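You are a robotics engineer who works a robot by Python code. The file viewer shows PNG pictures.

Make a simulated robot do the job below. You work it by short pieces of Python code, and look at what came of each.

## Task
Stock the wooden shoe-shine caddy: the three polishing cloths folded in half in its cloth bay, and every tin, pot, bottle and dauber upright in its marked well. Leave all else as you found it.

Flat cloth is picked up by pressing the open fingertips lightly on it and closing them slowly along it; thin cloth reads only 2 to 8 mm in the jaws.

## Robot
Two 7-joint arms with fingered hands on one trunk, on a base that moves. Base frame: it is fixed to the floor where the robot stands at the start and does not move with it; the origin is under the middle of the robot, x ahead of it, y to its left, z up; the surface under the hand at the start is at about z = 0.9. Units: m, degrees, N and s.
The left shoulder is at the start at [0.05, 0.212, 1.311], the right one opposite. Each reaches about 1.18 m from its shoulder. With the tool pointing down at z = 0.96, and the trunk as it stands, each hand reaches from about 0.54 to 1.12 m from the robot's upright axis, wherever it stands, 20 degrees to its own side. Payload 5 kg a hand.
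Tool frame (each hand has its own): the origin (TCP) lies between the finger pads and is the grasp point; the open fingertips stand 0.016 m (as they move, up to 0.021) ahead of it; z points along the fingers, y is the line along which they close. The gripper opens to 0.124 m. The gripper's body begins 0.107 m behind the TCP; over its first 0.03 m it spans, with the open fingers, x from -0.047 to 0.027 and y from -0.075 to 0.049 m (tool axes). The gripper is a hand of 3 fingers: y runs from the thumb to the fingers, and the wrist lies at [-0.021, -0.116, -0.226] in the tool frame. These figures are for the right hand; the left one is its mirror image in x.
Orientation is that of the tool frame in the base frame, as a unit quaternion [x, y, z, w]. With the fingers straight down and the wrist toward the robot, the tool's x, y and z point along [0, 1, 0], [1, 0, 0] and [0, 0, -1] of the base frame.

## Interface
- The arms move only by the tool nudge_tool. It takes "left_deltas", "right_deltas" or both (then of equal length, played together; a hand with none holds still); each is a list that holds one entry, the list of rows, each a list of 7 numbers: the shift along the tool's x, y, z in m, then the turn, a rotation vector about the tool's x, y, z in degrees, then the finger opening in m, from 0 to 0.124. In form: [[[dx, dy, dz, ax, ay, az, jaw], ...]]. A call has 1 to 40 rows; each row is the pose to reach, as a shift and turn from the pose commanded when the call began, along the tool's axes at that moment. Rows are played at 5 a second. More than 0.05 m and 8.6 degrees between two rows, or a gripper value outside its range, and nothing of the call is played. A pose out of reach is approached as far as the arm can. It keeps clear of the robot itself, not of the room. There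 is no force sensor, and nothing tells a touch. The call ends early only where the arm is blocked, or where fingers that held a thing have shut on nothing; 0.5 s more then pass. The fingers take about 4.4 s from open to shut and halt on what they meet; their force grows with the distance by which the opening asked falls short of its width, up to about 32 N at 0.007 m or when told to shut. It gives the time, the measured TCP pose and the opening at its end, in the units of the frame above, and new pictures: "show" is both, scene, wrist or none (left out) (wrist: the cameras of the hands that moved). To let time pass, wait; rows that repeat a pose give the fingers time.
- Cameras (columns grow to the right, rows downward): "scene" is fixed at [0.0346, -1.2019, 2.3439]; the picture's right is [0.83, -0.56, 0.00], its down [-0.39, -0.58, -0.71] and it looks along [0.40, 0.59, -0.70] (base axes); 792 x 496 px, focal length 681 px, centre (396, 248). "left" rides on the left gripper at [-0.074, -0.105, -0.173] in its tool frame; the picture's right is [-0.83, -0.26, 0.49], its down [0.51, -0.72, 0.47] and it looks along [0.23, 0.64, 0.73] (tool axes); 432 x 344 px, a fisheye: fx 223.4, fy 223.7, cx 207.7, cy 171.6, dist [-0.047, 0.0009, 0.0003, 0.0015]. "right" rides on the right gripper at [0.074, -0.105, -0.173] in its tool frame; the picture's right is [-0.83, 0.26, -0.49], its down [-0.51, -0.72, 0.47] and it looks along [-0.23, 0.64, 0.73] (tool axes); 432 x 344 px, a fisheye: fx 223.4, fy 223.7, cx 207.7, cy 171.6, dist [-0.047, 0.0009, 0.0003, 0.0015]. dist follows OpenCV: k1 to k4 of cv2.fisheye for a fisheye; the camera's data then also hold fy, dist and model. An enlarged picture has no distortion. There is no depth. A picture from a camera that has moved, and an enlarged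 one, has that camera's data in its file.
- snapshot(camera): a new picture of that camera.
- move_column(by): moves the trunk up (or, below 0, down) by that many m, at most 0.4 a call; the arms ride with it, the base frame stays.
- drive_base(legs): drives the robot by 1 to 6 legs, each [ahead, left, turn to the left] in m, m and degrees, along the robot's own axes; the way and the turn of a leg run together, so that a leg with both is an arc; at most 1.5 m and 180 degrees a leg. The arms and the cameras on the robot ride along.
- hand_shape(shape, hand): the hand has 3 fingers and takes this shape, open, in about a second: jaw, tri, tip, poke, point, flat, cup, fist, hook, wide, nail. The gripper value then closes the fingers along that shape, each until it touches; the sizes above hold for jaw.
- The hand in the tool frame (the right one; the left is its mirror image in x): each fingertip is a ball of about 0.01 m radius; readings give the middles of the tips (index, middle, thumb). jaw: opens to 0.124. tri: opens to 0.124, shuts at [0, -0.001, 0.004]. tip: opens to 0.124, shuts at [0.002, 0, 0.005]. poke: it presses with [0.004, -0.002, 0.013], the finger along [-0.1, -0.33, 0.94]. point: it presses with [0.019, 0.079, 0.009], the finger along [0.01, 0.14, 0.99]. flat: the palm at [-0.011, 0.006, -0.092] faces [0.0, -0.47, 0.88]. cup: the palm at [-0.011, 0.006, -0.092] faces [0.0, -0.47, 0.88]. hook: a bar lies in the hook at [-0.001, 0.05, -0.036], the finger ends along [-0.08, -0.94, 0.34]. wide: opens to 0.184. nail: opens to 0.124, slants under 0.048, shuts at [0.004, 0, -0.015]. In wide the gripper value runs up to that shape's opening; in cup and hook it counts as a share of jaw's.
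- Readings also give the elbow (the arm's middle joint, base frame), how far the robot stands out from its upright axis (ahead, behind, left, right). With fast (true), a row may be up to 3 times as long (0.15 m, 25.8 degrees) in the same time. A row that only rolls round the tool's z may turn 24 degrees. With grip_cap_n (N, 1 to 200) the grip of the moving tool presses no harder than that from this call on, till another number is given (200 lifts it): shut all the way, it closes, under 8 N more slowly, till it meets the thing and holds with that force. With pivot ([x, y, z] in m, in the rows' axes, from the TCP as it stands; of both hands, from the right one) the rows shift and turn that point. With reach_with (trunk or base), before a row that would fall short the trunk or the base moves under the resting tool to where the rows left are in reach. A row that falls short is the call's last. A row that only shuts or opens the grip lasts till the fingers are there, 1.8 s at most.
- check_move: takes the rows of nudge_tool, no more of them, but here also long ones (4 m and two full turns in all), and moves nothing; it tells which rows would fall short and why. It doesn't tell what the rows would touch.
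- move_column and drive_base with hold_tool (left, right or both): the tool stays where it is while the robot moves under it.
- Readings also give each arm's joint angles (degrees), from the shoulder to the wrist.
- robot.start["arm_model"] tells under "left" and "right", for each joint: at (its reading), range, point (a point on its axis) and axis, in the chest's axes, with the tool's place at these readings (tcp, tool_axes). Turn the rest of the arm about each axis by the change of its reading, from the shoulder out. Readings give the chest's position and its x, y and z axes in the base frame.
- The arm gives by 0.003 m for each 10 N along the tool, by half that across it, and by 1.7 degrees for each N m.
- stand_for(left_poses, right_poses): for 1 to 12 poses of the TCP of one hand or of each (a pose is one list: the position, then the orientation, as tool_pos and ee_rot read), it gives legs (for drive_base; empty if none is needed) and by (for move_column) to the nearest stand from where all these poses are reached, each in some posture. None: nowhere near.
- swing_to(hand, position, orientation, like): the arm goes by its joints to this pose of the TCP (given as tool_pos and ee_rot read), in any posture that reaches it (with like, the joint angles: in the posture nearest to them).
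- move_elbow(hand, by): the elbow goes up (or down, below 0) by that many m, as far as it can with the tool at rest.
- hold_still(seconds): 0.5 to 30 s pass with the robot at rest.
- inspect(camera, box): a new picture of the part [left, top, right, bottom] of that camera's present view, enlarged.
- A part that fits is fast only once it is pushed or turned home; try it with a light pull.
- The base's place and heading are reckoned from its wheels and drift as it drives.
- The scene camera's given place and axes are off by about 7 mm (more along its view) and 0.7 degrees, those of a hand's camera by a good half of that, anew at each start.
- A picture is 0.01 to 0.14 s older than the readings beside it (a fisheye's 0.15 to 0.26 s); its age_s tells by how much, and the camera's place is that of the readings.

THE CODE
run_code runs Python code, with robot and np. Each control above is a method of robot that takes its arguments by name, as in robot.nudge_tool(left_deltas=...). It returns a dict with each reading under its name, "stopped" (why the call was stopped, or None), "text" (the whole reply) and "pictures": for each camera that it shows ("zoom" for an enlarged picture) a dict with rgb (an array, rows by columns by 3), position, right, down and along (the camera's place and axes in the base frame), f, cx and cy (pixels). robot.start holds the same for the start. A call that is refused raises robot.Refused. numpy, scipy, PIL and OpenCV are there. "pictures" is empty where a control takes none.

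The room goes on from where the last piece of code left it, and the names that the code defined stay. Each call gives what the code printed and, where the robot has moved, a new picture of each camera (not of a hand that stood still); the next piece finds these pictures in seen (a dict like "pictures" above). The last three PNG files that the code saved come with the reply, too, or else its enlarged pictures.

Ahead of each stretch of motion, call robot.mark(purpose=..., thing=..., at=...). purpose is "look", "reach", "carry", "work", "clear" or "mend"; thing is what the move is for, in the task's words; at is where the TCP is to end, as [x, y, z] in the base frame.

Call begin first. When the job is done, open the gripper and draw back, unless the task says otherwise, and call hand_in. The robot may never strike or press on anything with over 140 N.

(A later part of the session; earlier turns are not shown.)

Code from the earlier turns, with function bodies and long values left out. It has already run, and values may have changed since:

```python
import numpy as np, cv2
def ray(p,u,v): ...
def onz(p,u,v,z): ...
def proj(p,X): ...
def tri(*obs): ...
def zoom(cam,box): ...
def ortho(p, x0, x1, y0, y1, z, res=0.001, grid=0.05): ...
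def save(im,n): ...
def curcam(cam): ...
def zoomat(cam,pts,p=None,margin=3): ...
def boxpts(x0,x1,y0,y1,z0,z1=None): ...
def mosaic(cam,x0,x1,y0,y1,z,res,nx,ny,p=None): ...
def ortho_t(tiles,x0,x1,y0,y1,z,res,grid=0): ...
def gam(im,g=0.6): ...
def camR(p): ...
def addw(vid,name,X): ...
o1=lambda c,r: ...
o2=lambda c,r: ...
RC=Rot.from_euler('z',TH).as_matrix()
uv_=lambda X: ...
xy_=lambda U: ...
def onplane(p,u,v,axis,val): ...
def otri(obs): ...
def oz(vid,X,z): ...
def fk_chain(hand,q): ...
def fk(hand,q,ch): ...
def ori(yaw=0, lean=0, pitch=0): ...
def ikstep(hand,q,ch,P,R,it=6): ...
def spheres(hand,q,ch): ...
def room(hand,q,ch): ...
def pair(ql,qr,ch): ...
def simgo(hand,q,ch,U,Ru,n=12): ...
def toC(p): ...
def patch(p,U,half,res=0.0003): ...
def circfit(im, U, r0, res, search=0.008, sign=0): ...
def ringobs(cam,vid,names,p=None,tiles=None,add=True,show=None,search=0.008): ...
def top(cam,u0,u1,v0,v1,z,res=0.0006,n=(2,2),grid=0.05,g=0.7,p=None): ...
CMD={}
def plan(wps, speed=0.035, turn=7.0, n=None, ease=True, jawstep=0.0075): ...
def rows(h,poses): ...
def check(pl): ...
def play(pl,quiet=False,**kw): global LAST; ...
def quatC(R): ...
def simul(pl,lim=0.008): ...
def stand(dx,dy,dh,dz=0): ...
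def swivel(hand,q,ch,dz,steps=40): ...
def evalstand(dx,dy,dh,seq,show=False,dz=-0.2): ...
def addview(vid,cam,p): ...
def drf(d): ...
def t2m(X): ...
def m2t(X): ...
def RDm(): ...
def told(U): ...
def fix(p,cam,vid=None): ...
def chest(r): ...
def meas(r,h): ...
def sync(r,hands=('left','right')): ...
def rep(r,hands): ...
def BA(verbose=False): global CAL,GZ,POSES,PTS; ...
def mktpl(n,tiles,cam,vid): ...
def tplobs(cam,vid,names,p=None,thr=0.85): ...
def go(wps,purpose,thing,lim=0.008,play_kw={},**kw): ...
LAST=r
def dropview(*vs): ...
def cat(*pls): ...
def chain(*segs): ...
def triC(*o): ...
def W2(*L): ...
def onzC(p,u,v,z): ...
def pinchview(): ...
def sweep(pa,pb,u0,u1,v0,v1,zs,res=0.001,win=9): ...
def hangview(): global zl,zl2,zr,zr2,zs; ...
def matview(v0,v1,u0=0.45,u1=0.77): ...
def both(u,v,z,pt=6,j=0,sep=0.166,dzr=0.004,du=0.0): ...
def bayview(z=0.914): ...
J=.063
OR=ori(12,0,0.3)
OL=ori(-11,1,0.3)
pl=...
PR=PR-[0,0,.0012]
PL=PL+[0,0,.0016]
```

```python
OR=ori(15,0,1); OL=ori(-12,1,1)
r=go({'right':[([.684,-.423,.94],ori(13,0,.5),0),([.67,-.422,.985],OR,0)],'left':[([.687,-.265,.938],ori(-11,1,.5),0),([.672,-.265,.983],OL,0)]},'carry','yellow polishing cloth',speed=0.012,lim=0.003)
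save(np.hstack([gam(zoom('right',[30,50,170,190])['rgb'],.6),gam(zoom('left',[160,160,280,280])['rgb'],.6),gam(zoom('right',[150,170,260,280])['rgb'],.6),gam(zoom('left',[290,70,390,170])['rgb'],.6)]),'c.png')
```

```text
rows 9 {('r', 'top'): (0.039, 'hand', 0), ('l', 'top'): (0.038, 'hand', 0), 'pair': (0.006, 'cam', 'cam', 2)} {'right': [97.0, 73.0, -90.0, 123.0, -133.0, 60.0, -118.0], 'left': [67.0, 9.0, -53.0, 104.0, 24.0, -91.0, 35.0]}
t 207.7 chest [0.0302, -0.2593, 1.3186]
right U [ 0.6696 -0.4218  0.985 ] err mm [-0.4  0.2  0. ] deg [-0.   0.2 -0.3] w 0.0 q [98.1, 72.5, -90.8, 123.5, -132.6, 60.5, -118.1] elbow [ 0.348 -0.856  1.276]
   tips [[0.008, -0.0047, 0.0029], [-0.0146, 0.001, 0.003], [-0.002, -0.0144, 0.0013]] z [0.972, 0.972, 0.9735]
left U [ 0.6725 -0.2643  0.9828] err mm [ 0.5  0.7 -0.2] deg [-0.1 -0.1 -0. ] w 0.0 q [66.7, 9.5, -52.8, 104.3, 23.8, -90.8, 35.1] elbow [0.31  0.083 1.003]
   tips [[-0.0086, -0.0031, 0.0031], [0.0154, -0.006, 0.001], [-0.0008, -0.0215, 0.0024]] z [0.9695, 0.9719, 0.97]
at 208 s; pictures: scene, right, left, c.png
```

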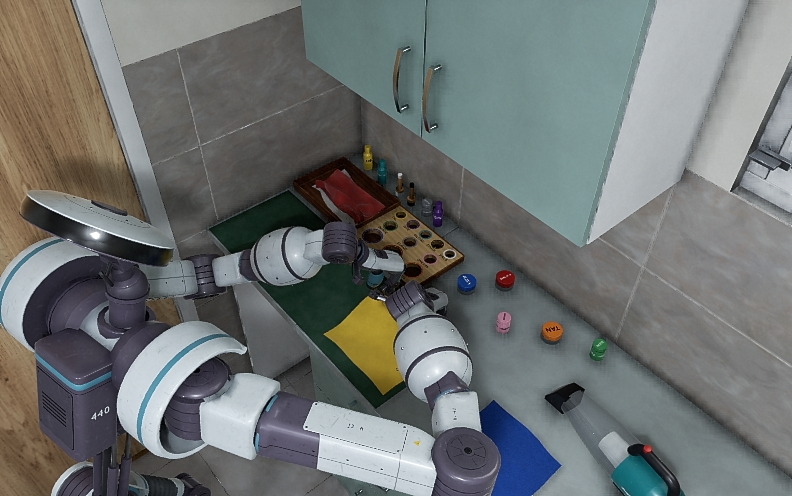

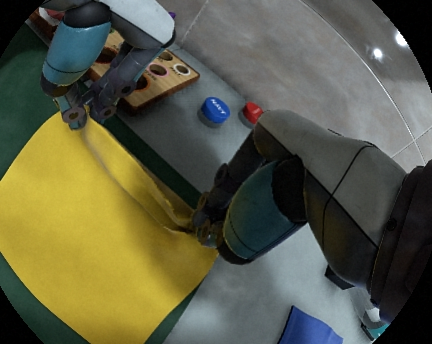

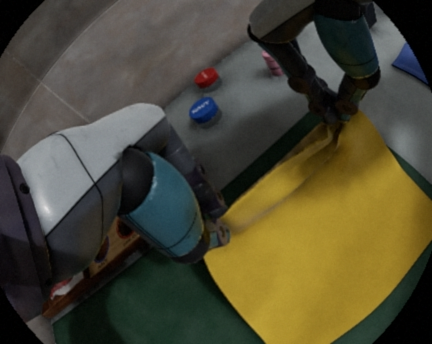

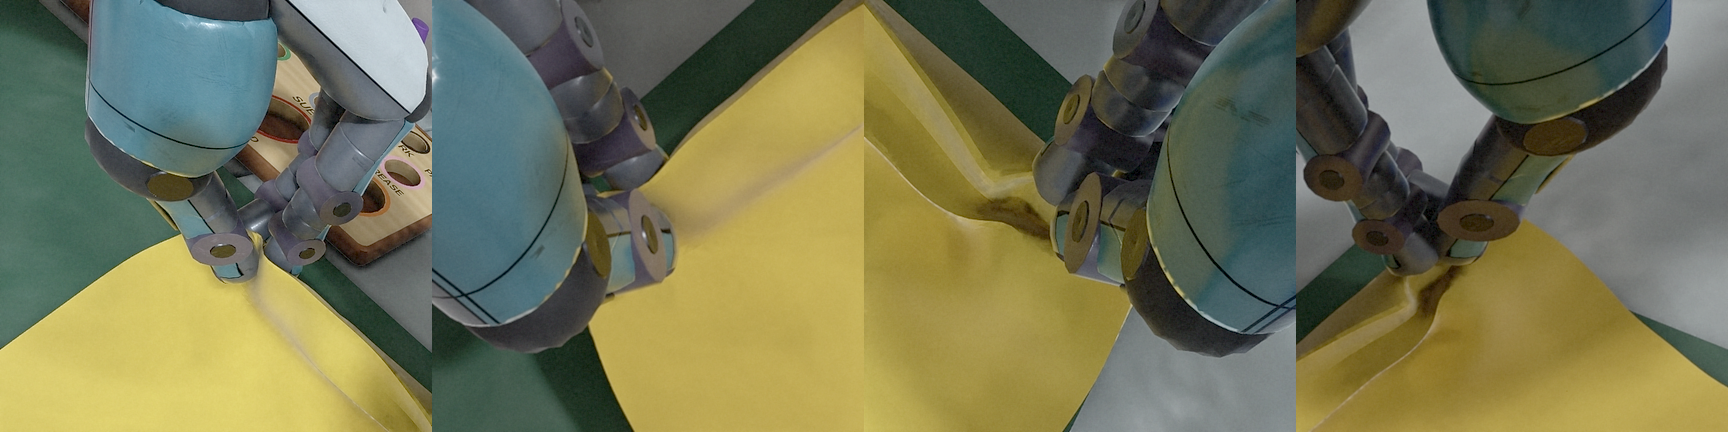

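```python
def both(u,v,z,pt=4,j=0,yw=0,ll=1,sep=0.158,dzr=0.003,du=0.0):
    return ([u+du,v-sep/2,z+dzr],ori(15+yw,0.4*(ll-1),pt),j),([u,v+sep/2,z],ori(-12+yw,ll,pt),j)
pl=plan(W2(both(.665,-.335,1.08,4),both(.70,-.27,1.16,6,yw=3),both(.77,0.0,1.17,6,yw=11,ll=3)),speed=0.028)
print(simul(pl)); 
ch=chest(LAST); q=LAST['left_joint angles']
for P,R,j in pl['left']: q,e=ikstep('left',q,ch,xy_(P),RC@R)
print(uv_(fk('left',q,ch)[2][3]).round(3))
for b in (both(.85,.15,1.165,6,yw=14,ll=5),both(.93,.185,1.15,6,yw=15,ll=5),both(.80,.185,1.0,2,yw=15,ll=5),both(.9,.185,.96,0,yw=15,ll=5)):
    q,e=simgo('left',q,ch,b[1][0],b[1][1]); print(e,uv_(fk('left',q,ch)[2][3]).round(3),room('left',q,ch))
```

```text
rows 22 {('r', 'cab'): (0.035, 'wrist', 21), ('l', 'side'): (0.051, 'elbow', 21), 'pair': (0.013, 'cam', 'cam', 0)} {'right': [112.0, 33.0, -84.0, 97.0, -122.0, 71.0, -123.0], 'left': [79.0, 26.0, -32.0, 94.0, 38.0, -91.0, 18.0]}
True
[0.305 0.227 1.116]
1.0014250686591138e-06 [0.322 0.237 1.167] {'side': (0.038, 'fore'), 'back': (0.152, 'hand'), 'cab': (0.035, 'wrist'), 'top': (0.22, 'elbow')}
3.744780606940706e-06 [0.375 0.187 1.229] {'side': (0.029, 'wrist'), 'back': (0.072, 'hand'), 'cab': (0.051, 'wrist'), 'top': (0.263, 'elbow')}
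5.343624265381451e-07 [0.255 0.258 1.086] {'side': (0.01, 'fore'), 'back': (0.199, 'hand'), 'cab': (0.194, 'wrist'), 'top': (0.118, 'hand')}
5.838808760334287e-06 [0.35  0.184 1.143] {'side': (0.029, 'wrist'), 'back': (0.097, 'hand'), 'cab': (0.228, 'wrist'), 'top': (0.077, 'hand')}
at 208 s; pictures: none, as the robot has not moved
```

```python
r=go(W2(both(.665,-.335,1.08,4),both(.69,-.27,1.15,6,yw=3),both(.73,-.05,1.155,6,yw=10,ll=3)),'carry','yellow polishing cloth',speed=0.028,lim=0.01)
zl=fix(zoom('left',[290,100,420,230]),'left'); zr=fix(zoom('right',[110,180,240,310]),'right'); save(np.hstack([gam(zl['rgb']),gam(zr['rgb'])]),'a.png')
zl2=fix(zoom('left',[170,170,320,320]),'left'); zr2=fix(zoom('right',[10,70,160,220]),'right'); save(np.hstack([gam(zl2['rgb']),gam(zr2['rgb'])]),'b.png')
zs=fix(zoom('scene',[270,170,420,290]),'scene'); save(gam(zs['rgb']),'c.png')
```

```text
rows 20 {('l', 'side'): (0.056, 'elbow', 19), 'pair': (0.013, 'cam', 'cam', 0)} {'right': [111.0, 39.0, -84.0, 107.0, -124.0, 72.0, -119.0], 'left': [76.0, 26.0, -34.0, 102.0, 36.0, -94.0, 23.0]}
t 212.7 chest [0.0303, -0.2594, 1.3182]
right U [ 0.7293 -0.1288  1.1585] err mm [-0.7  0.2  0.5] deg [0.  0.1 0.1] w 0.0 q [111.0, 39.5, -84.4, 107.5, -123.5, 72.2, -118.7] elbow [ 0.518 -0.64   1.323]
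   tips [[0.008, -0.0047, 0.0029], [-0.0143, 0.0016, 0.002], [-0.002, -0.0144, 0.0013]] z [1.1452, 1.1465, 1.1457]
left U [0.7308 0.0296 1.1547] err mm [ 0.8  0.6 -0.3] deg [ 0.2 -0.3 -0. ] w 0.0 q [79.9, 30.5, -40.6, 102.6, 40.9, -89.7, 27.8] elbow [0.286 0.254 1.124]
   tips [[-0.0086, -0.0031, 0.0031], [0.0154, -0.006, 0.001], [-0.0008, -0.0215, 0.0024]] z [1.1408, 1.1439, 1.1399]
at 213 s; pictures: scene, right, left, a.png, b.png, c.png
```

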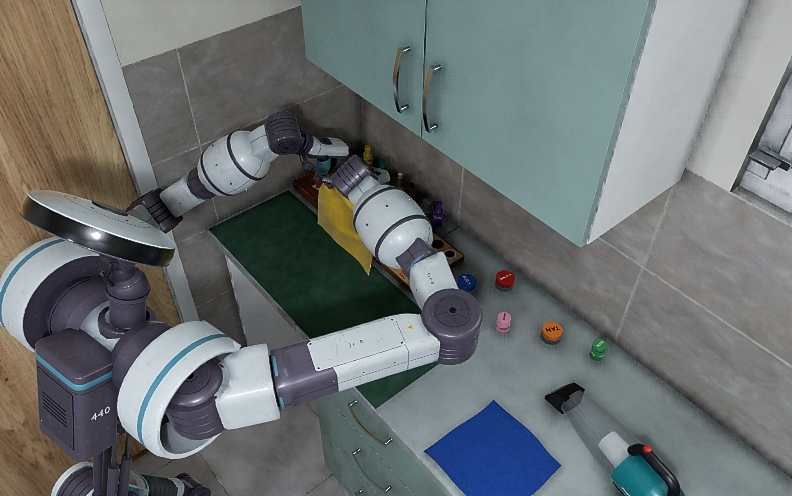

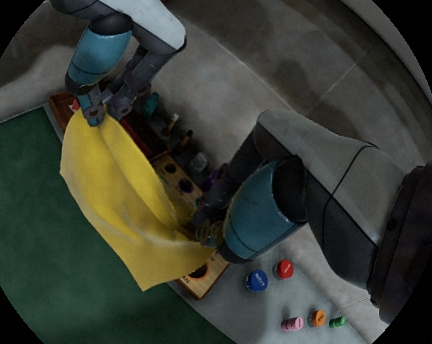

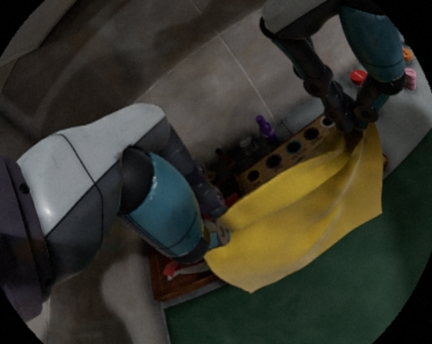

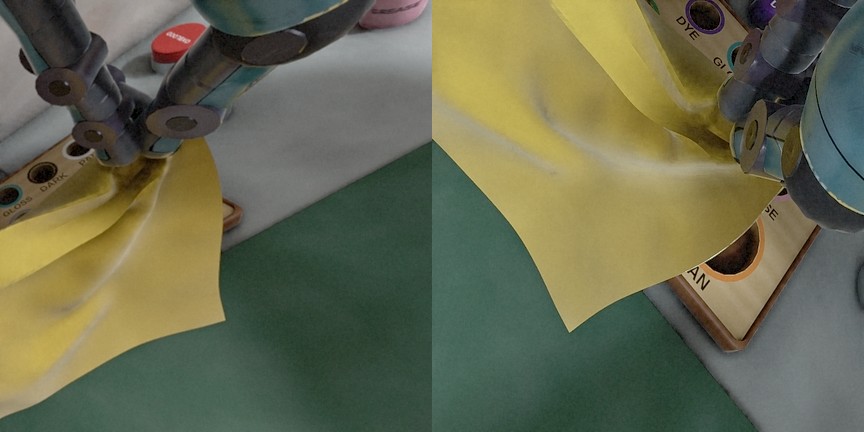

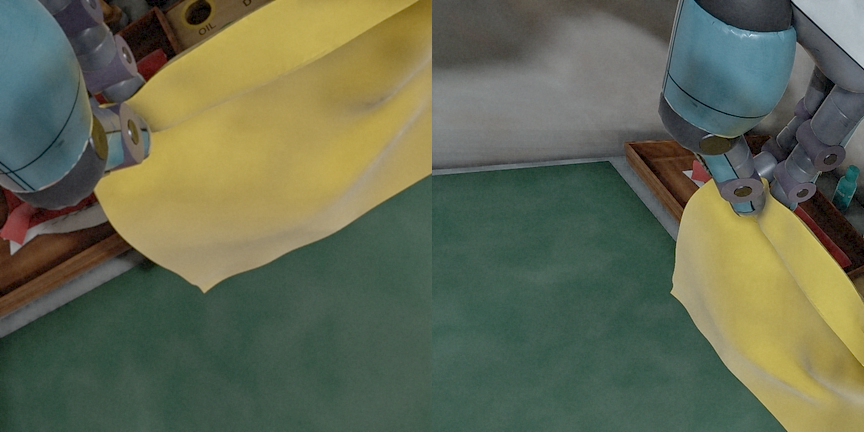

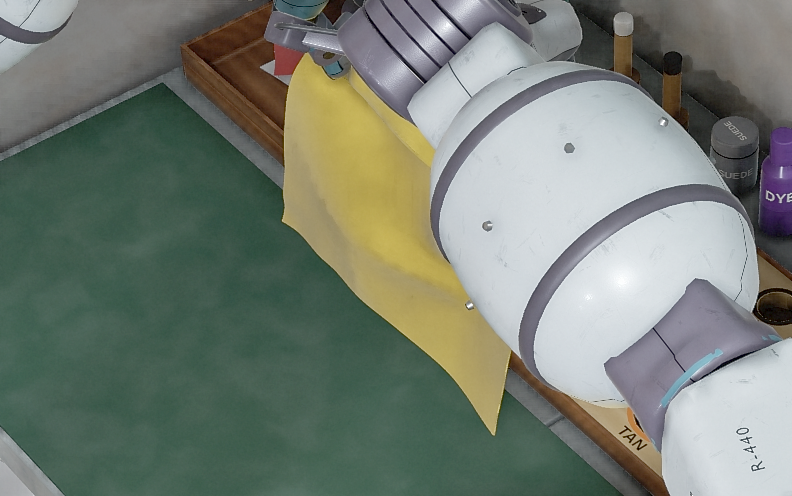

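```python
print('lowR',triC((zl,225,321),(zr,138,332),(zs,495,435)),'lowL',triC((zl2,204,293),(zr2,238,293),(zs,282,221)))
q=swivel('left',r['left_joint angles'],chest(r),-0.11); print(q.round(),uv_(fk('left',q,chest(r))[2][3]).round(3),room('left',q,chest(r)))
robot.mark(purpose='carry',thing='yellow polishing cloth (left elbow in, clear of the wall)',at=r['left_tool_pos'])
r=robot.move_elbow(hand='left',by=-0.11); LAST=r; print(r['stopped']); rep(r,['left'])
```

```text
lowR (array([ 0.6864, -0.1602,  0.9527]), [0.0006, 0.0008, 0.0002]) lowL (array([0.6875, 0.088 , 0.971 ]), [0.0007, 0.0009, 0.0002])
[  67.    5.  -11.  103.   15. -104.    1.] [0.325 0.07  1.014] {'side': (0.204, 'elbow'), 'back': (0.272, 'hand'), 'cab': (0.112, 'wrist'), 'top': (0.1, 'elbow')}
None
left U [0.7303 0.0302 1.1545] err mm [ 0.3  1.2 -0.5] deg [ 0.2 -0.3 -0.2] w 0.0 q [68.0, 9.0, -14.7, 102.5, 19.1, -102.9, 5.0] elbow [0.319 0.101 1.022]
   tips [[-0.0086, -0.0031, 0.0031], [0.0154, -0.006, 0.001], [-0.0005, -0.0209, 0.0025]] z [1.1406, 1.1437, 1.1397]
at 215 s; pictures: scene
```

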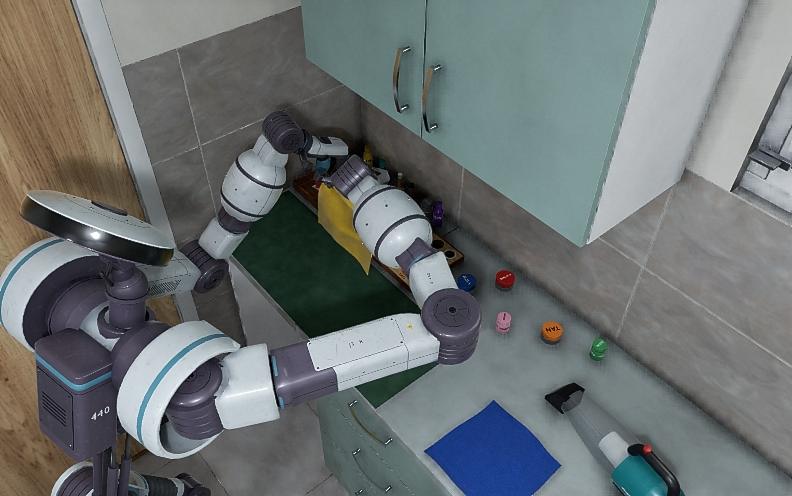

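```python
B=lambda u,z,pt,v=.172: both(u,v,z,pt,yw=14,ll=4)
pl=plan(W2(both(.82,.10,1.158,8,yw=13,ll=4),B(.92,1.155,12),B(.962,1.14,14),B(.955,1.112,13),B(.89,1.062,8),B(.822,1.008,4)),speed=0.026)
ok=simul(pl,0.01); check(pl)
```

```text
rows 26 {('r', 'back'): (0.047, 'hand', 15), ('r', 'cab'): (0.036, 'wrist', 8), ('l', 'side'): (0.035, 'wrist', 13), ('l', 'back'): (0.048, 'hand', 15), ('l', 'cab'): (0.053, 'wrist', 10), 'pair': (0.019, 'cam', 'cam', 25)} {'right': [102.0, 10.0, -89.0, 67.0, -127.0, 58.0, -128.0], 'left': [69.0, 17.0, -9.0, 72.0, 23.0, -78.0, -10.0]}
every row is in reach
left fingertips at the last pose, as now bent (base frame): [[0.791, 0.331, 1.004], [0.784, 0.353, 1.008], [0.772, 0.336, 1.005]]
right fingertips at the last pose, as now bent (base frame): [[0.8, 0.186, 1.008], [0.818, 0.172, 1.008], [0.798, 0.172, 1.009]]
at 215 s; pictures: scene
```

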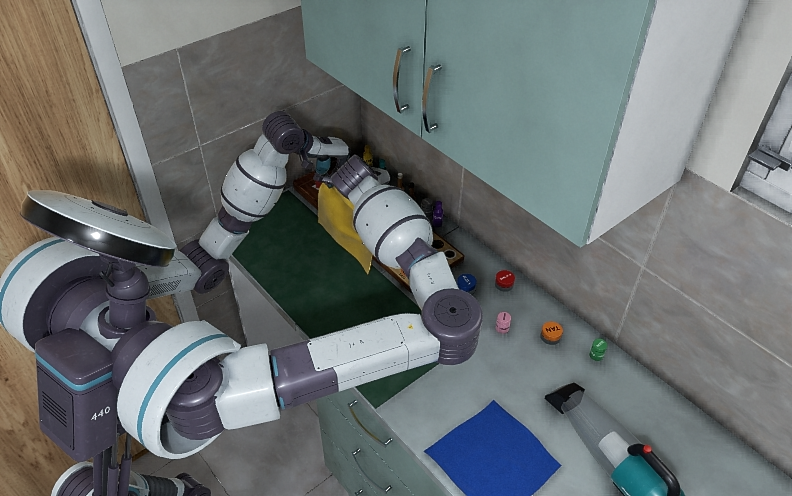

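```python
r=go(W2(both(.82,.10,1.158,8,yw=13,ll=4),B(.90,1.155,11),B(.952,1.145,13)),'carry','yellow polishing cloth',speed=0.026,lim=0.01)
zl=fix(zoom('left',[290,100,420,250]),'left'); zr=fix(zoom('right',[110,190,240,320]),'right'); save(np.hstack([gam(zl['rgb']),gam(zr['rgb'])]),'a.png')
zl2=fix(zoom('left',[170,180,320,330]),'left'); zr2=fix(zoom('right',[10,70,160,220]),'right'); save(np.hstack([gam(zl2['rgb']),gam(zr2['rgb'])]),'b.png')
```

```text
rows 17 {('r', 'back'): (0.056, 'hand', 16), ('r', 'cab'): (0.036, 'wrist', 7), ('l', 'side'): (0.035, 'wrist', 13), ('l', 'back'): (0.057, 'hand', 16), ('l', 'cab'): (0.053, 'wrist', 10), 'pair': (0.02, 'cam', 'cam', 0)} {'right': [109.0, 4.0, -83.0, 44.0, -120.0, 50.0, -146.0], 'left': [90.0, 11.0, -10.0, 46.0, 22.0, -65.0, -15.0]}
t 219.2 chest [0.0306, -0.2596, 1.318]
right U [0.9515 0.0926 1.1481] err mm [-0.5 -0.4  0.1] deg [-0.1  0.2  0.2] w 0.0 q [109.4, 3.8, -83.3, 44.5, -119.3, 49.8, -146.0] elbow [ 0.536 -0.346  1.312]
   tips [[0.008, -0.0047, 0.0029], [-0.0143, 0.0016, 0.002], [-0.002, -0.0144, 0.0013]] z [1.1344, 1.1362, 1.1336]
left U [0.9521 0.2518 1.1453] err mm [0.1 0.8 0.3] deg [0.  0.3 0.1] w 0.0 q [90.3, 12.2, -12.7, 45.6, 24.6, -65.3, -13.4] elbow [0.387 0.146 1.187]
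   tips [[-0.0086, -0.0031, 0.0031], [0.0154, -0.006, 0.001], [-0.0005, -0.0209, 0.0025]] z [1.131, 1.1341, 1.1283]
at 221 s; pictures: scene, right, left, a.png, b.png
```

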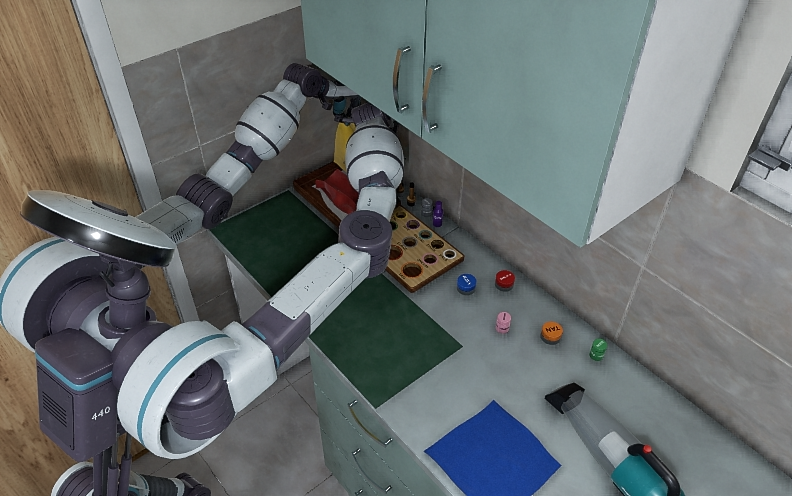

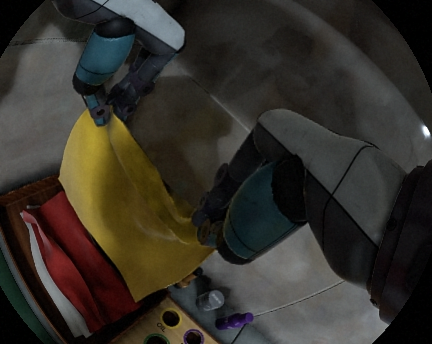

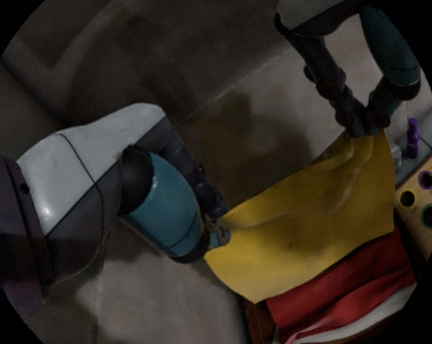

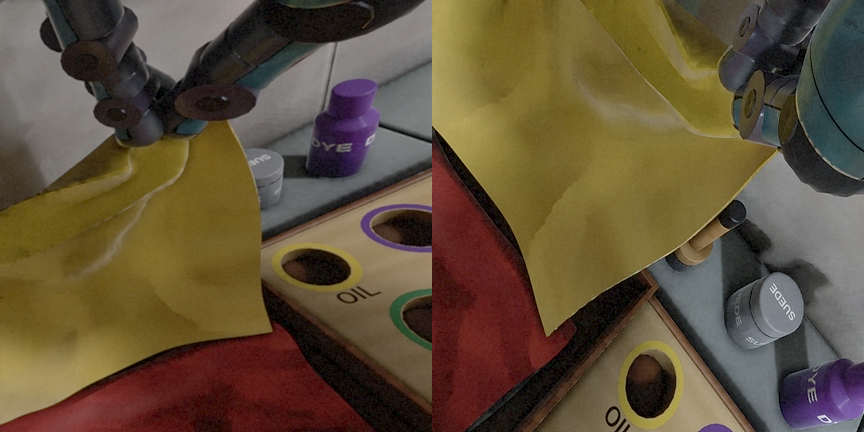

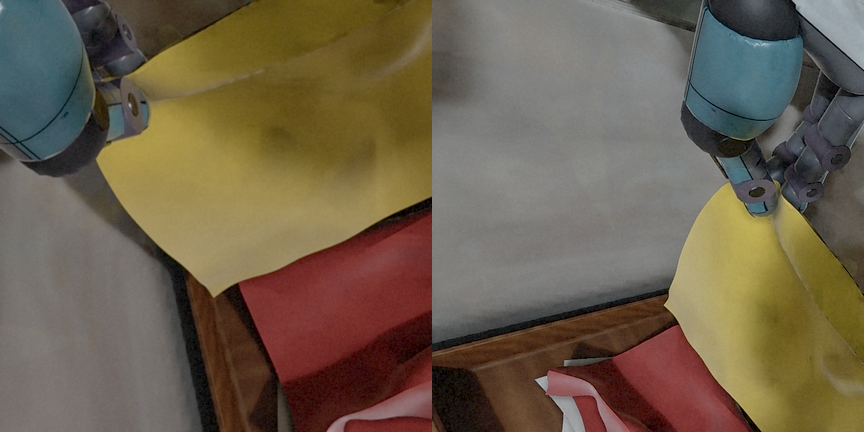

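```python
print('lowR',triC((zl,272,332),(zr,115,336)),'lowL',triC((zl2,215,297),(zr2,232,305)))
print('red far R',triC((zl,277,321),(zr,140,322)))
```

```text
lowR (array([0.9012, 0.0674, 0.9554]), [0.0001, 0.0001]) lowL (array([0.8981, 0.2993, 0.9794]), [0.0018, 0.0018])
red far R (array([0.9038, 0.0655, 0.9751]), [0.0033, 0.0033])
at 221 s; pictures: none, as the robot has not moved
```

```python
r=go(W2(B(.966,1.13,14),B(.958,1.106,13),B(.89,1.058,8),B(.822,1.008,4)),'work','fold the yellow polishing cloth into the bay',speed=0.02,lim=0.01)
if r: bayview(0.928)
```

```text
rows 14 {('r', 'back'): (0.043, 'hand', 1), ('l', 'side'): (0.035, 'wrist', 0), ('l', 'back'): (0.044, 'hand', 1), 'pair': (0.019, 'cam', 'cam', 13)} {'right': [103.0, 10.0, -89.0, 67.0, -127.0, 58.0, -128.0], 'left': [70.0, 19.0, -11.0, 72.0, 25.0, -77.0, -8.0]}
t 224.4 chest [0.0304, -0.2594, 1.318]
right U [0.8218 0.0933 1.0107] err mm [-0.2  0.3 -0.3] deg [ 0.  -0.  -0.1] w 0.0 q [103.1, 10.1, -89.5, 67.3, -126.7, 57.5, -127.2] elbow [ 0.544 -0.398  1.255]
   tips [[0.008, -0.0047, 0.0029], [-0.0143, 0.0016, 0.002], [-0.002, -0.0144, 0.0013]] z [0.9976, 0.9985, 0.9984]
left U [0.8218 0.2515 1.0079] err mm [-0.2  0.5 -0.1] deg [ 0.  -0.1  0. ] w 0.0 q [69.5, 18.5, -11.2, 71.7, 25.0, -77.4, -8.1] elbow [0.294 0.176 1.043]
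   tips [[-0.0086, -0.0031, 0.0031], [0.0154, -0.006, 0.001], [-0.0005, -0.0209, 0.0025]] z [0.994, 0.9976, 0.9939]
at 224 s; pictures: scene, right, left, a.png, b.png
```

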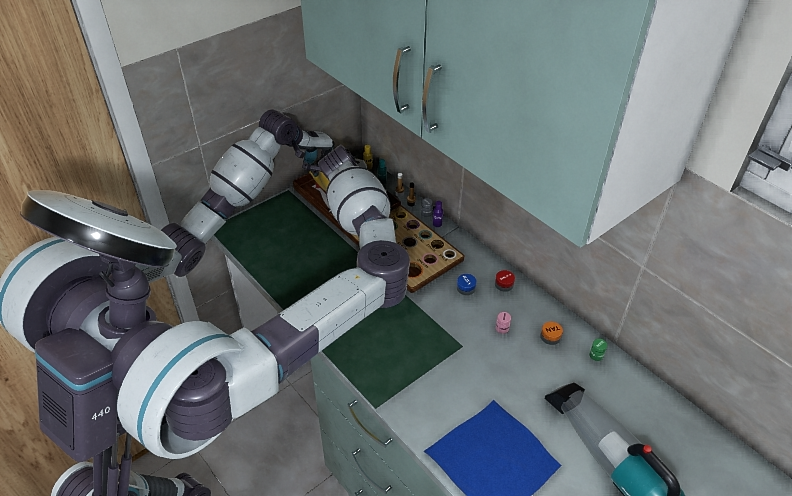

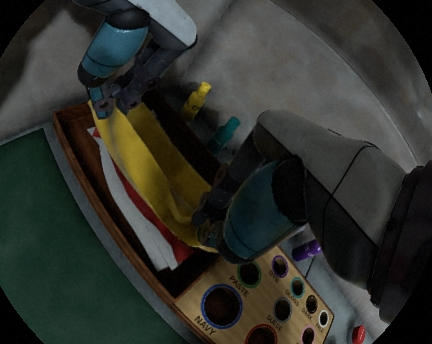

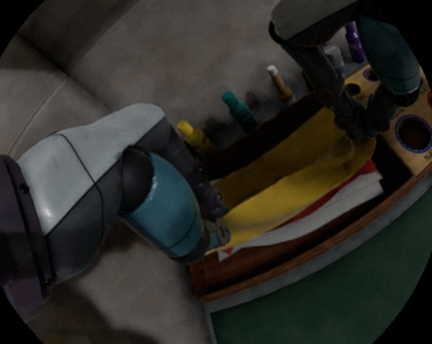

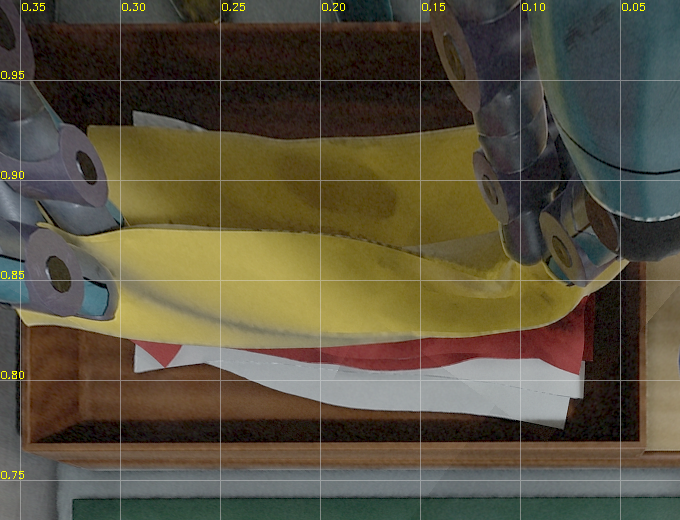

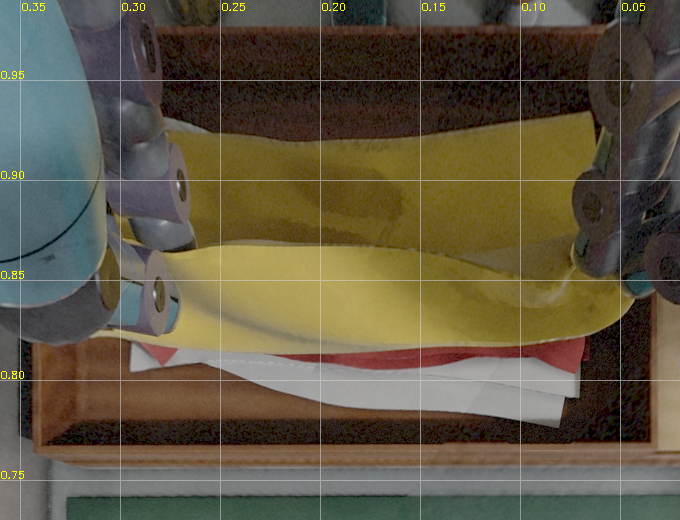

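```python
r=go(W2(B(.85,1.0,3,.18),B(.895,.984,2,.189),B(.893,.962,1,.19)),'work','fold the yellow polishing cloth into the bay',speed=0.016,lim=0.01)
if r:
    bayview(0.93); save(np.hstack([gam(zoom('right',[40,50,180,190])['rgb'],.55),gam(zoom('left',[290,70,410,190])['rgb'],.5)]),'c.png')
```

```text
rows 9 {('l', 'side'): (0.018, 'wrist', 7), 'pair': (0.016, 'cam', 'cam', 6)} {'right': [100.0, -1.0, -87.0, 39.0, -117.0, 51.0, -146.0], 'left': [80.0, 14.0, -14.0, 46.0, 24.0, -66.0, -14.0]}
t 226.7 chest [0.0304, -0.2593, 1.318]
right U [0.8924 0.1114 0.9654] err mm [-0.6  0.4  0.4] deg [-0.1 -0.2 -0.2] w 0.0 q [100.6, -1.1, -87.8, 39.8, -117.3, 50.7, -145.7] elbow [ 0.518 -0.308  1.236]
   tips [[0.008, -0.0047, 0.0029], [-0.0143, 0.0016, 0.002], [-0.002, -0.0144, 0.0013]] z [0.9525, 0.9532, 0.9538]
left U [0.8933 0.2691 0.9631] err mm [0.3 0.1 1.1] deg [ 0.1 -0.4 -0. ] w 0.0 q [79.7, 14.1, -13.5, 46.3, 24.1, -66.3, -13.9] elbow [0.352 0.152 1.108]
   tips [[-0.0086, -0.0031, 0.0031], [0.0154, -0.006, 0.001], [-0.0005, -0.0209, 0.0025]] z [0.9493, 0.9531, 0.9501]
at 227 s; pictures: scene, right, left, a.png, b.png, c.png
```

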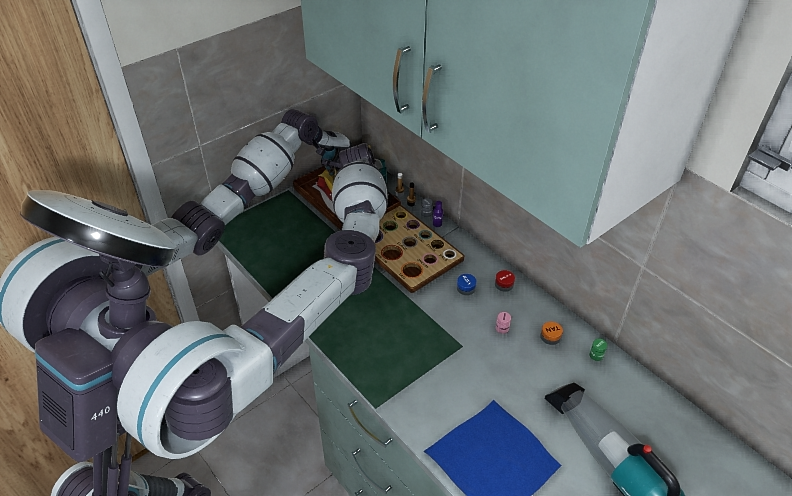

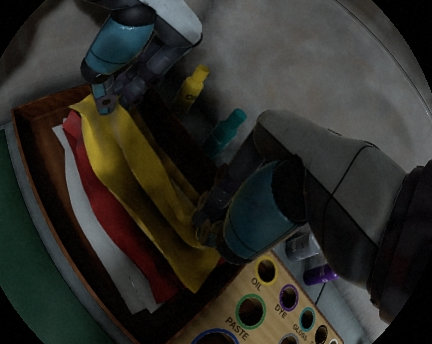

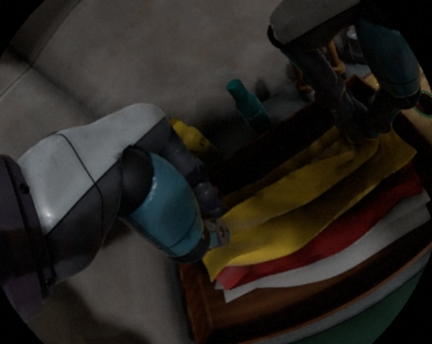

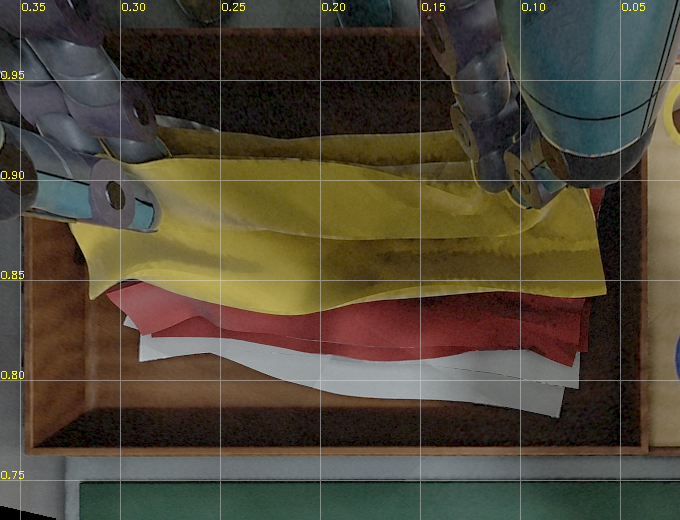

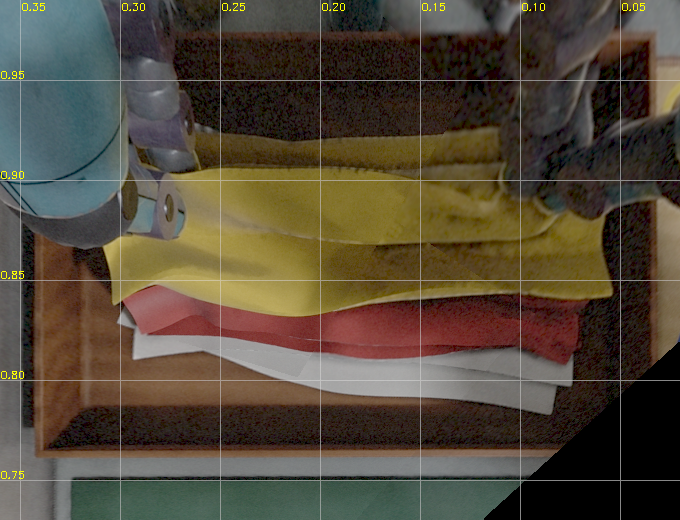

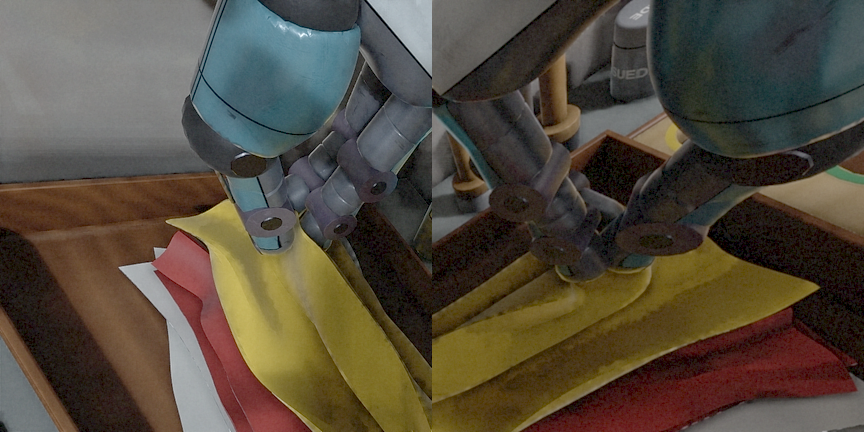

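```python
save(top('right',0.86,0.96,0.10,0.32,0.93,res=0.0002,n=(1,4),g=0.45,grid=0.02),'a.png'); save(top('left',0.86,0.96,0.04,0.28,0.93,res=0.0002,n=(1,4),g=0.4,grid=0.02),'b.png')
save(gam(zoom('scene',[300,150,400,230])['rgb'],.55),'c.png')
```

```text
at 227 s; pictures: a.png, b.png, c.png
```

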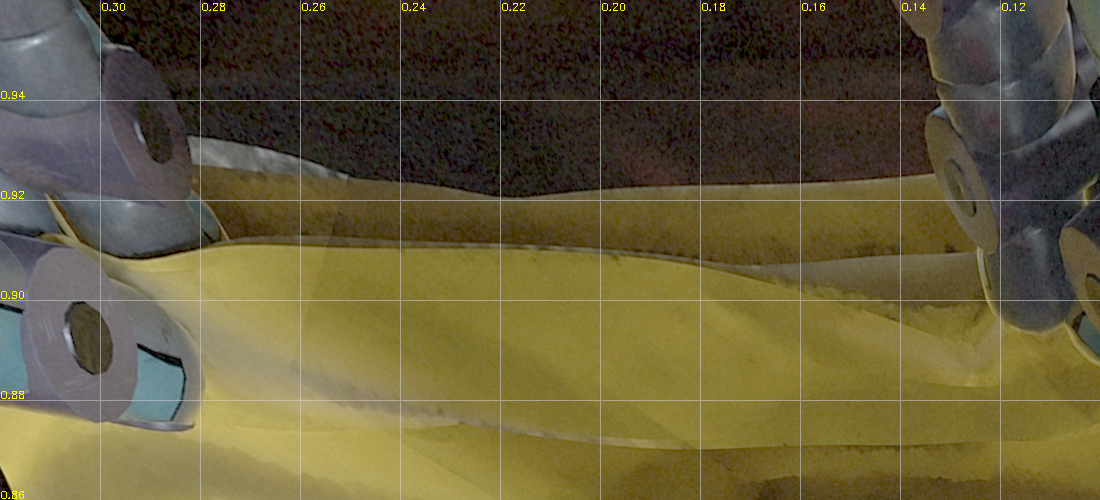

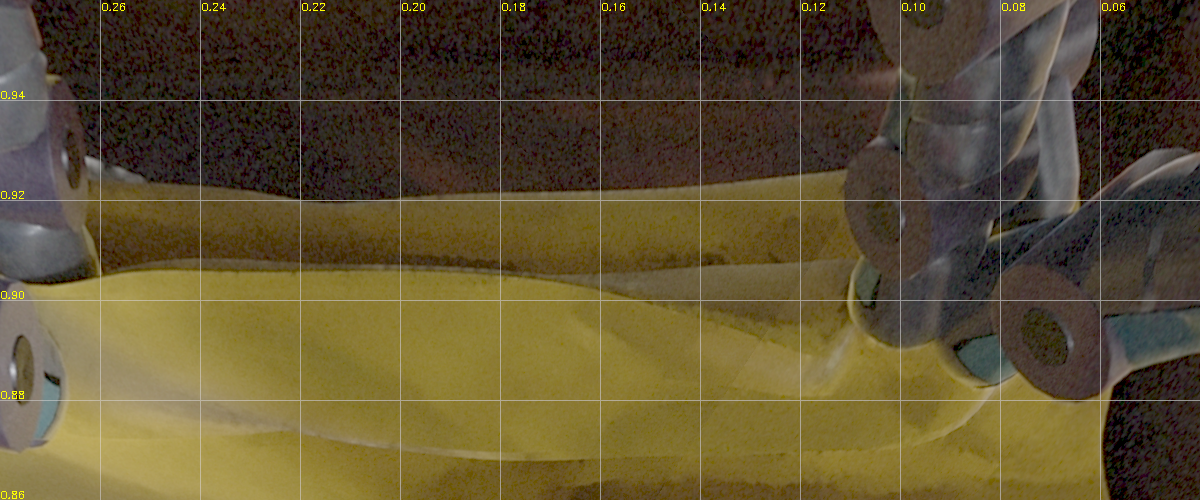

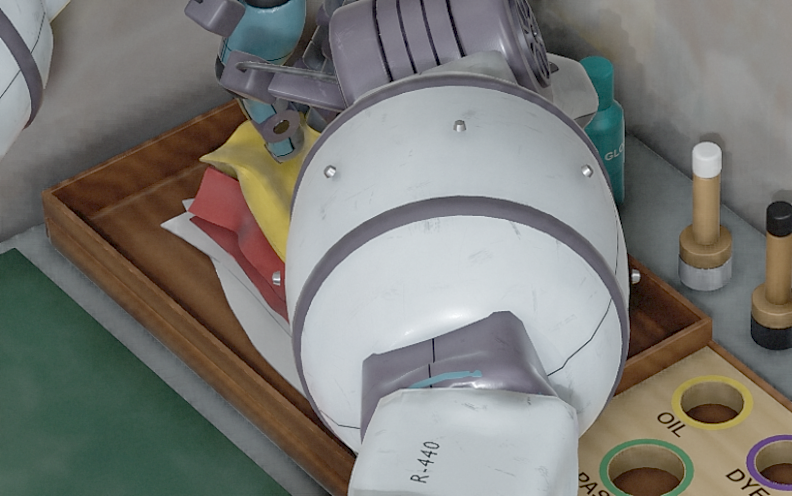

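```python
import inspect as _i
print(CMD)
bayview(0.93)
```

```text
{'left': [array([0.893, 0.269, 0.962]), array([[-0.03481448,  0.9992811 ,  0.01500768],
       [ 0.99695636,  0.0336775 ,  0.07031244],
       [ 0.06975647,  0.01740989, -0.99741212]]), 0.0], 'right': [array([0.893, 0.111, 0.965]), array([[-0.48470329,  0.87466369,  0.00511268],
       [ 0.87442789,  0.48441611,  0.02677496],
       [ 0.02094242,  0.01744858, -0.99962841]]), 0.0]}
at 227 s; pictures: a.png, b.png
```

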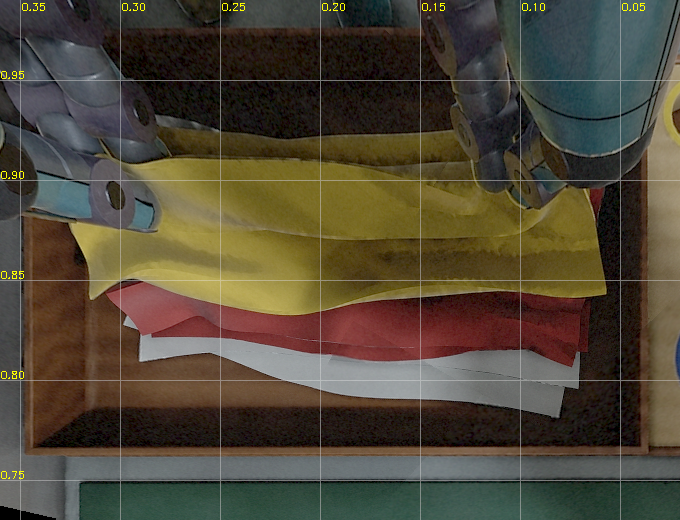

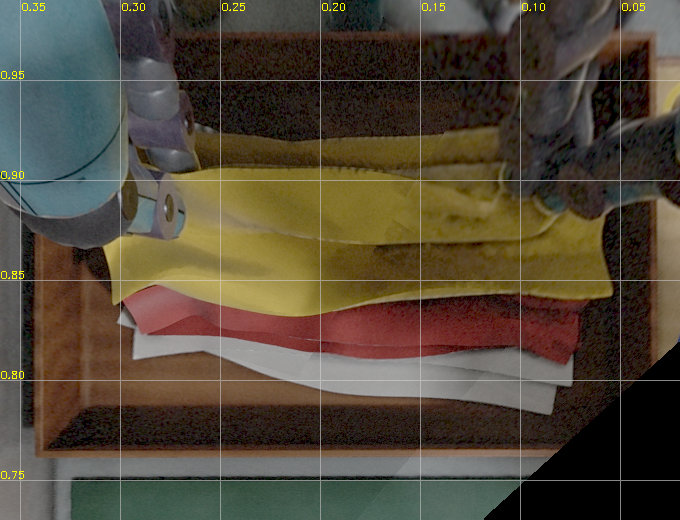

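```python
z=zoomat('scene',xy_(boxpts(0.76,0.98,0.03,0.34,0.93)))
save(gam(z['rgb'],0.6),'a.png')
for h,fn in (('left','b.png'),('right','c.png')):
    z=zoomat(h,xy_(boxpts(0.80,0.95,0.04,0.33,0.94)))
    save(gam(z['rgb'],0.55),fn)
```

```text
at 227 s; pictures: a.png, b.png, c.png
```

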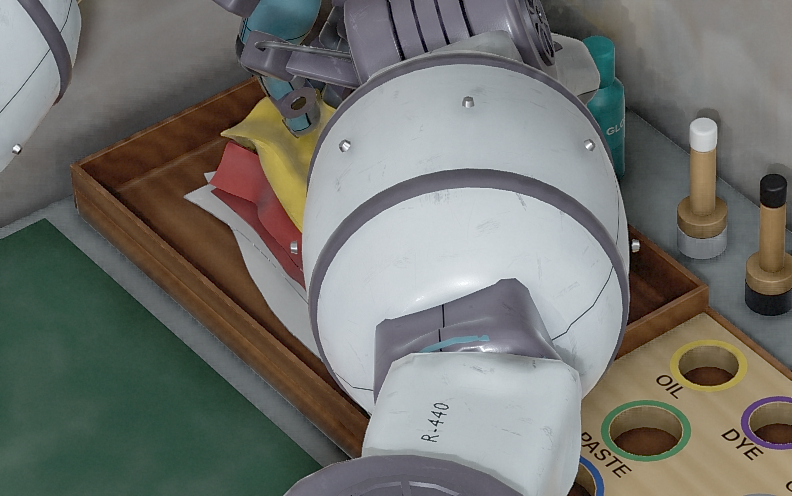

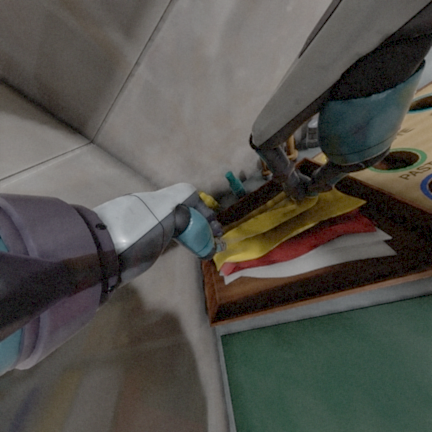

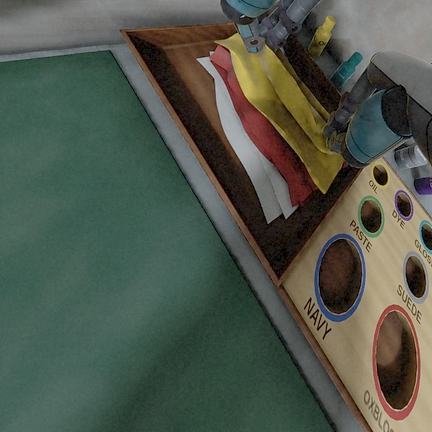

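```python
pl=chain((W2(B(.903,.969,1,.19),B(.916,.966,1,.19)),dict(speed=0.008)),(W2(B(.903,.958,1,.19),B(.888,.955,1,.19)),dict(speed=0.008)))
if simul(pl):
    robot.mark(purpose='work',thing='yellow polishing cloth',at=told(pl['right'][-1][0]))
    play(pl)
    bayview(0.93)
```

```text
rows 11 {('l', 'side'): (0.018, 'wrist', 0), 'pair': (0.015, 'cam', 'cam', 2)} {'right': [100.0, -1.0, -88.0, 41.0, -118.0, 50.0, -145.0], 'left': [79.0, 14.0, -13.0, 47.0, 24.0, -67.0, -14.0]}
t 229.4 chest [0.0304, -0.2595, 1.318]
right U [0.888  0.1116 0.9583] err mm [-0.   0.6  0.3] deg [-0.1 -0.2 -0.2] w 0.0 q [100.2, -0.7, -88.4, 40.9, -117.8, 50.4, -144.5] elbow [ 0.519 -0.311  1.233]
   tips [[0.008, -0.0047, 0.0029], [-0.0143, 0.0016, 0.002], [-0.002, -0.0144, 0.0013]] z [0.9454, 0.9461, 0.9467]
left U [0.8885 0.269  0.9557] err mm [0.5 0.  0.7] deg [ 0.1 -0.3  0. ] w 0.0 q [78.7, 14.3, -13.3, 47.3, 24.1, -66.4, -13.9] elbow [0.348 0.153 1.101]
   tips [[-0.0086, -0.0031, 0.0031], [0.0154, -0.006, 0.001], [-0.0005, -0.0209, 0.0025]] z [0.9419, 0.9457, 0.9427]
at 230 s; pictures: scene, right, left, a.png, b.png
```

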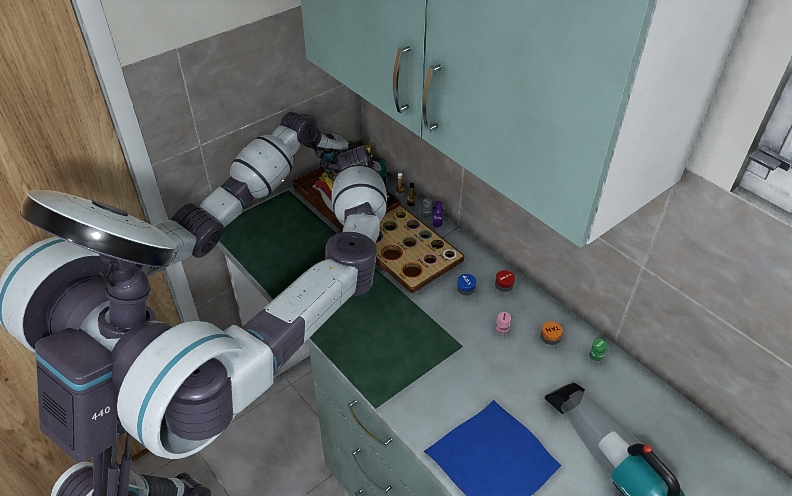

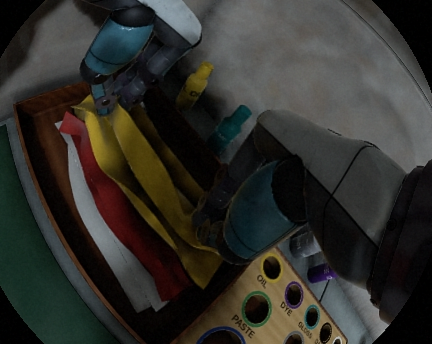

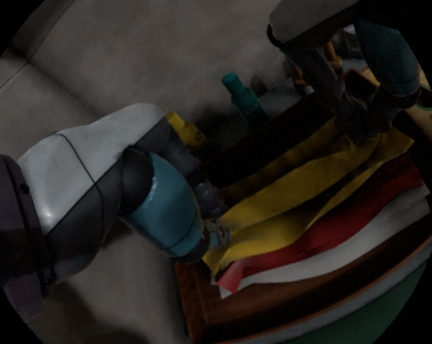

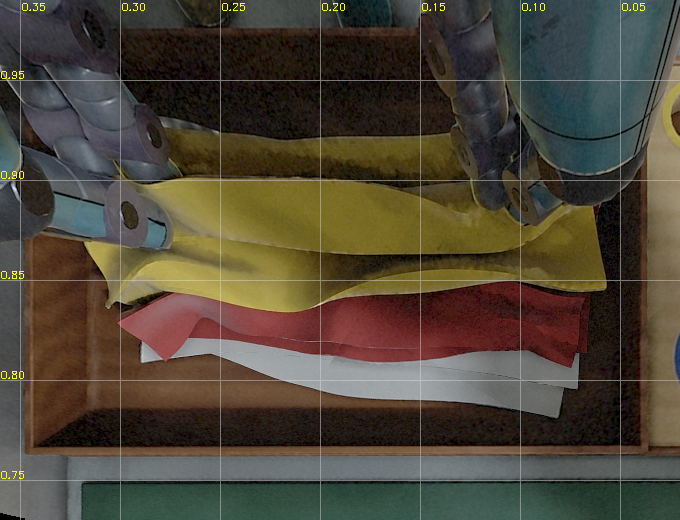

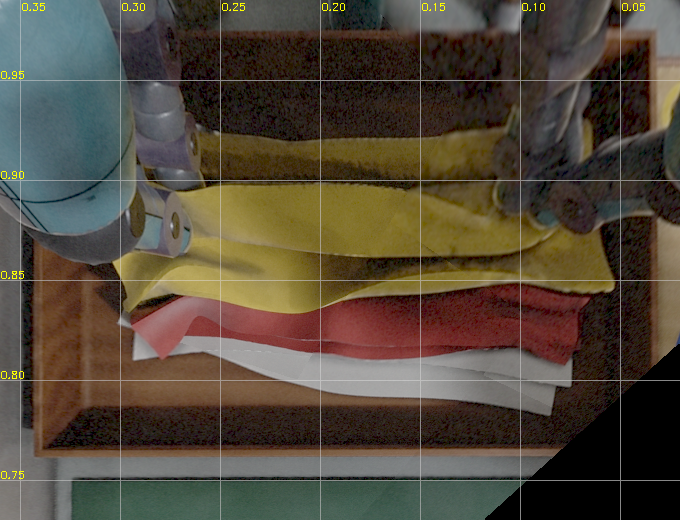

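```python
a=np.hstack([gam(zoom('right',[50,70,170,190])['rgb'],0.5),gam(zoom('right',[140,180,260,300])['rgb'],0.45)])
b=np.hstack([gam(zoom('left',[180,180,300,300])['rgb'],0.45),gam(zoom('left',[300,85,425,210])['rgb'],0.4)])
import cv2
save(cv2.resize(a,None,fx=1.5,fy=1.5,interpolation=cv2.INTER_CUBIC),'a.png');save(cv2.resize(b,None,fx=1.5,fy=1.5,interpolation=cv2.INTER_CUBIC),'b.png')
save(gam(zoom('scene',[295,155,365,215])['rgb'],0.6),'c.png')
```

```text
at 230 s; pictures: a.png, b.png, c.png
```

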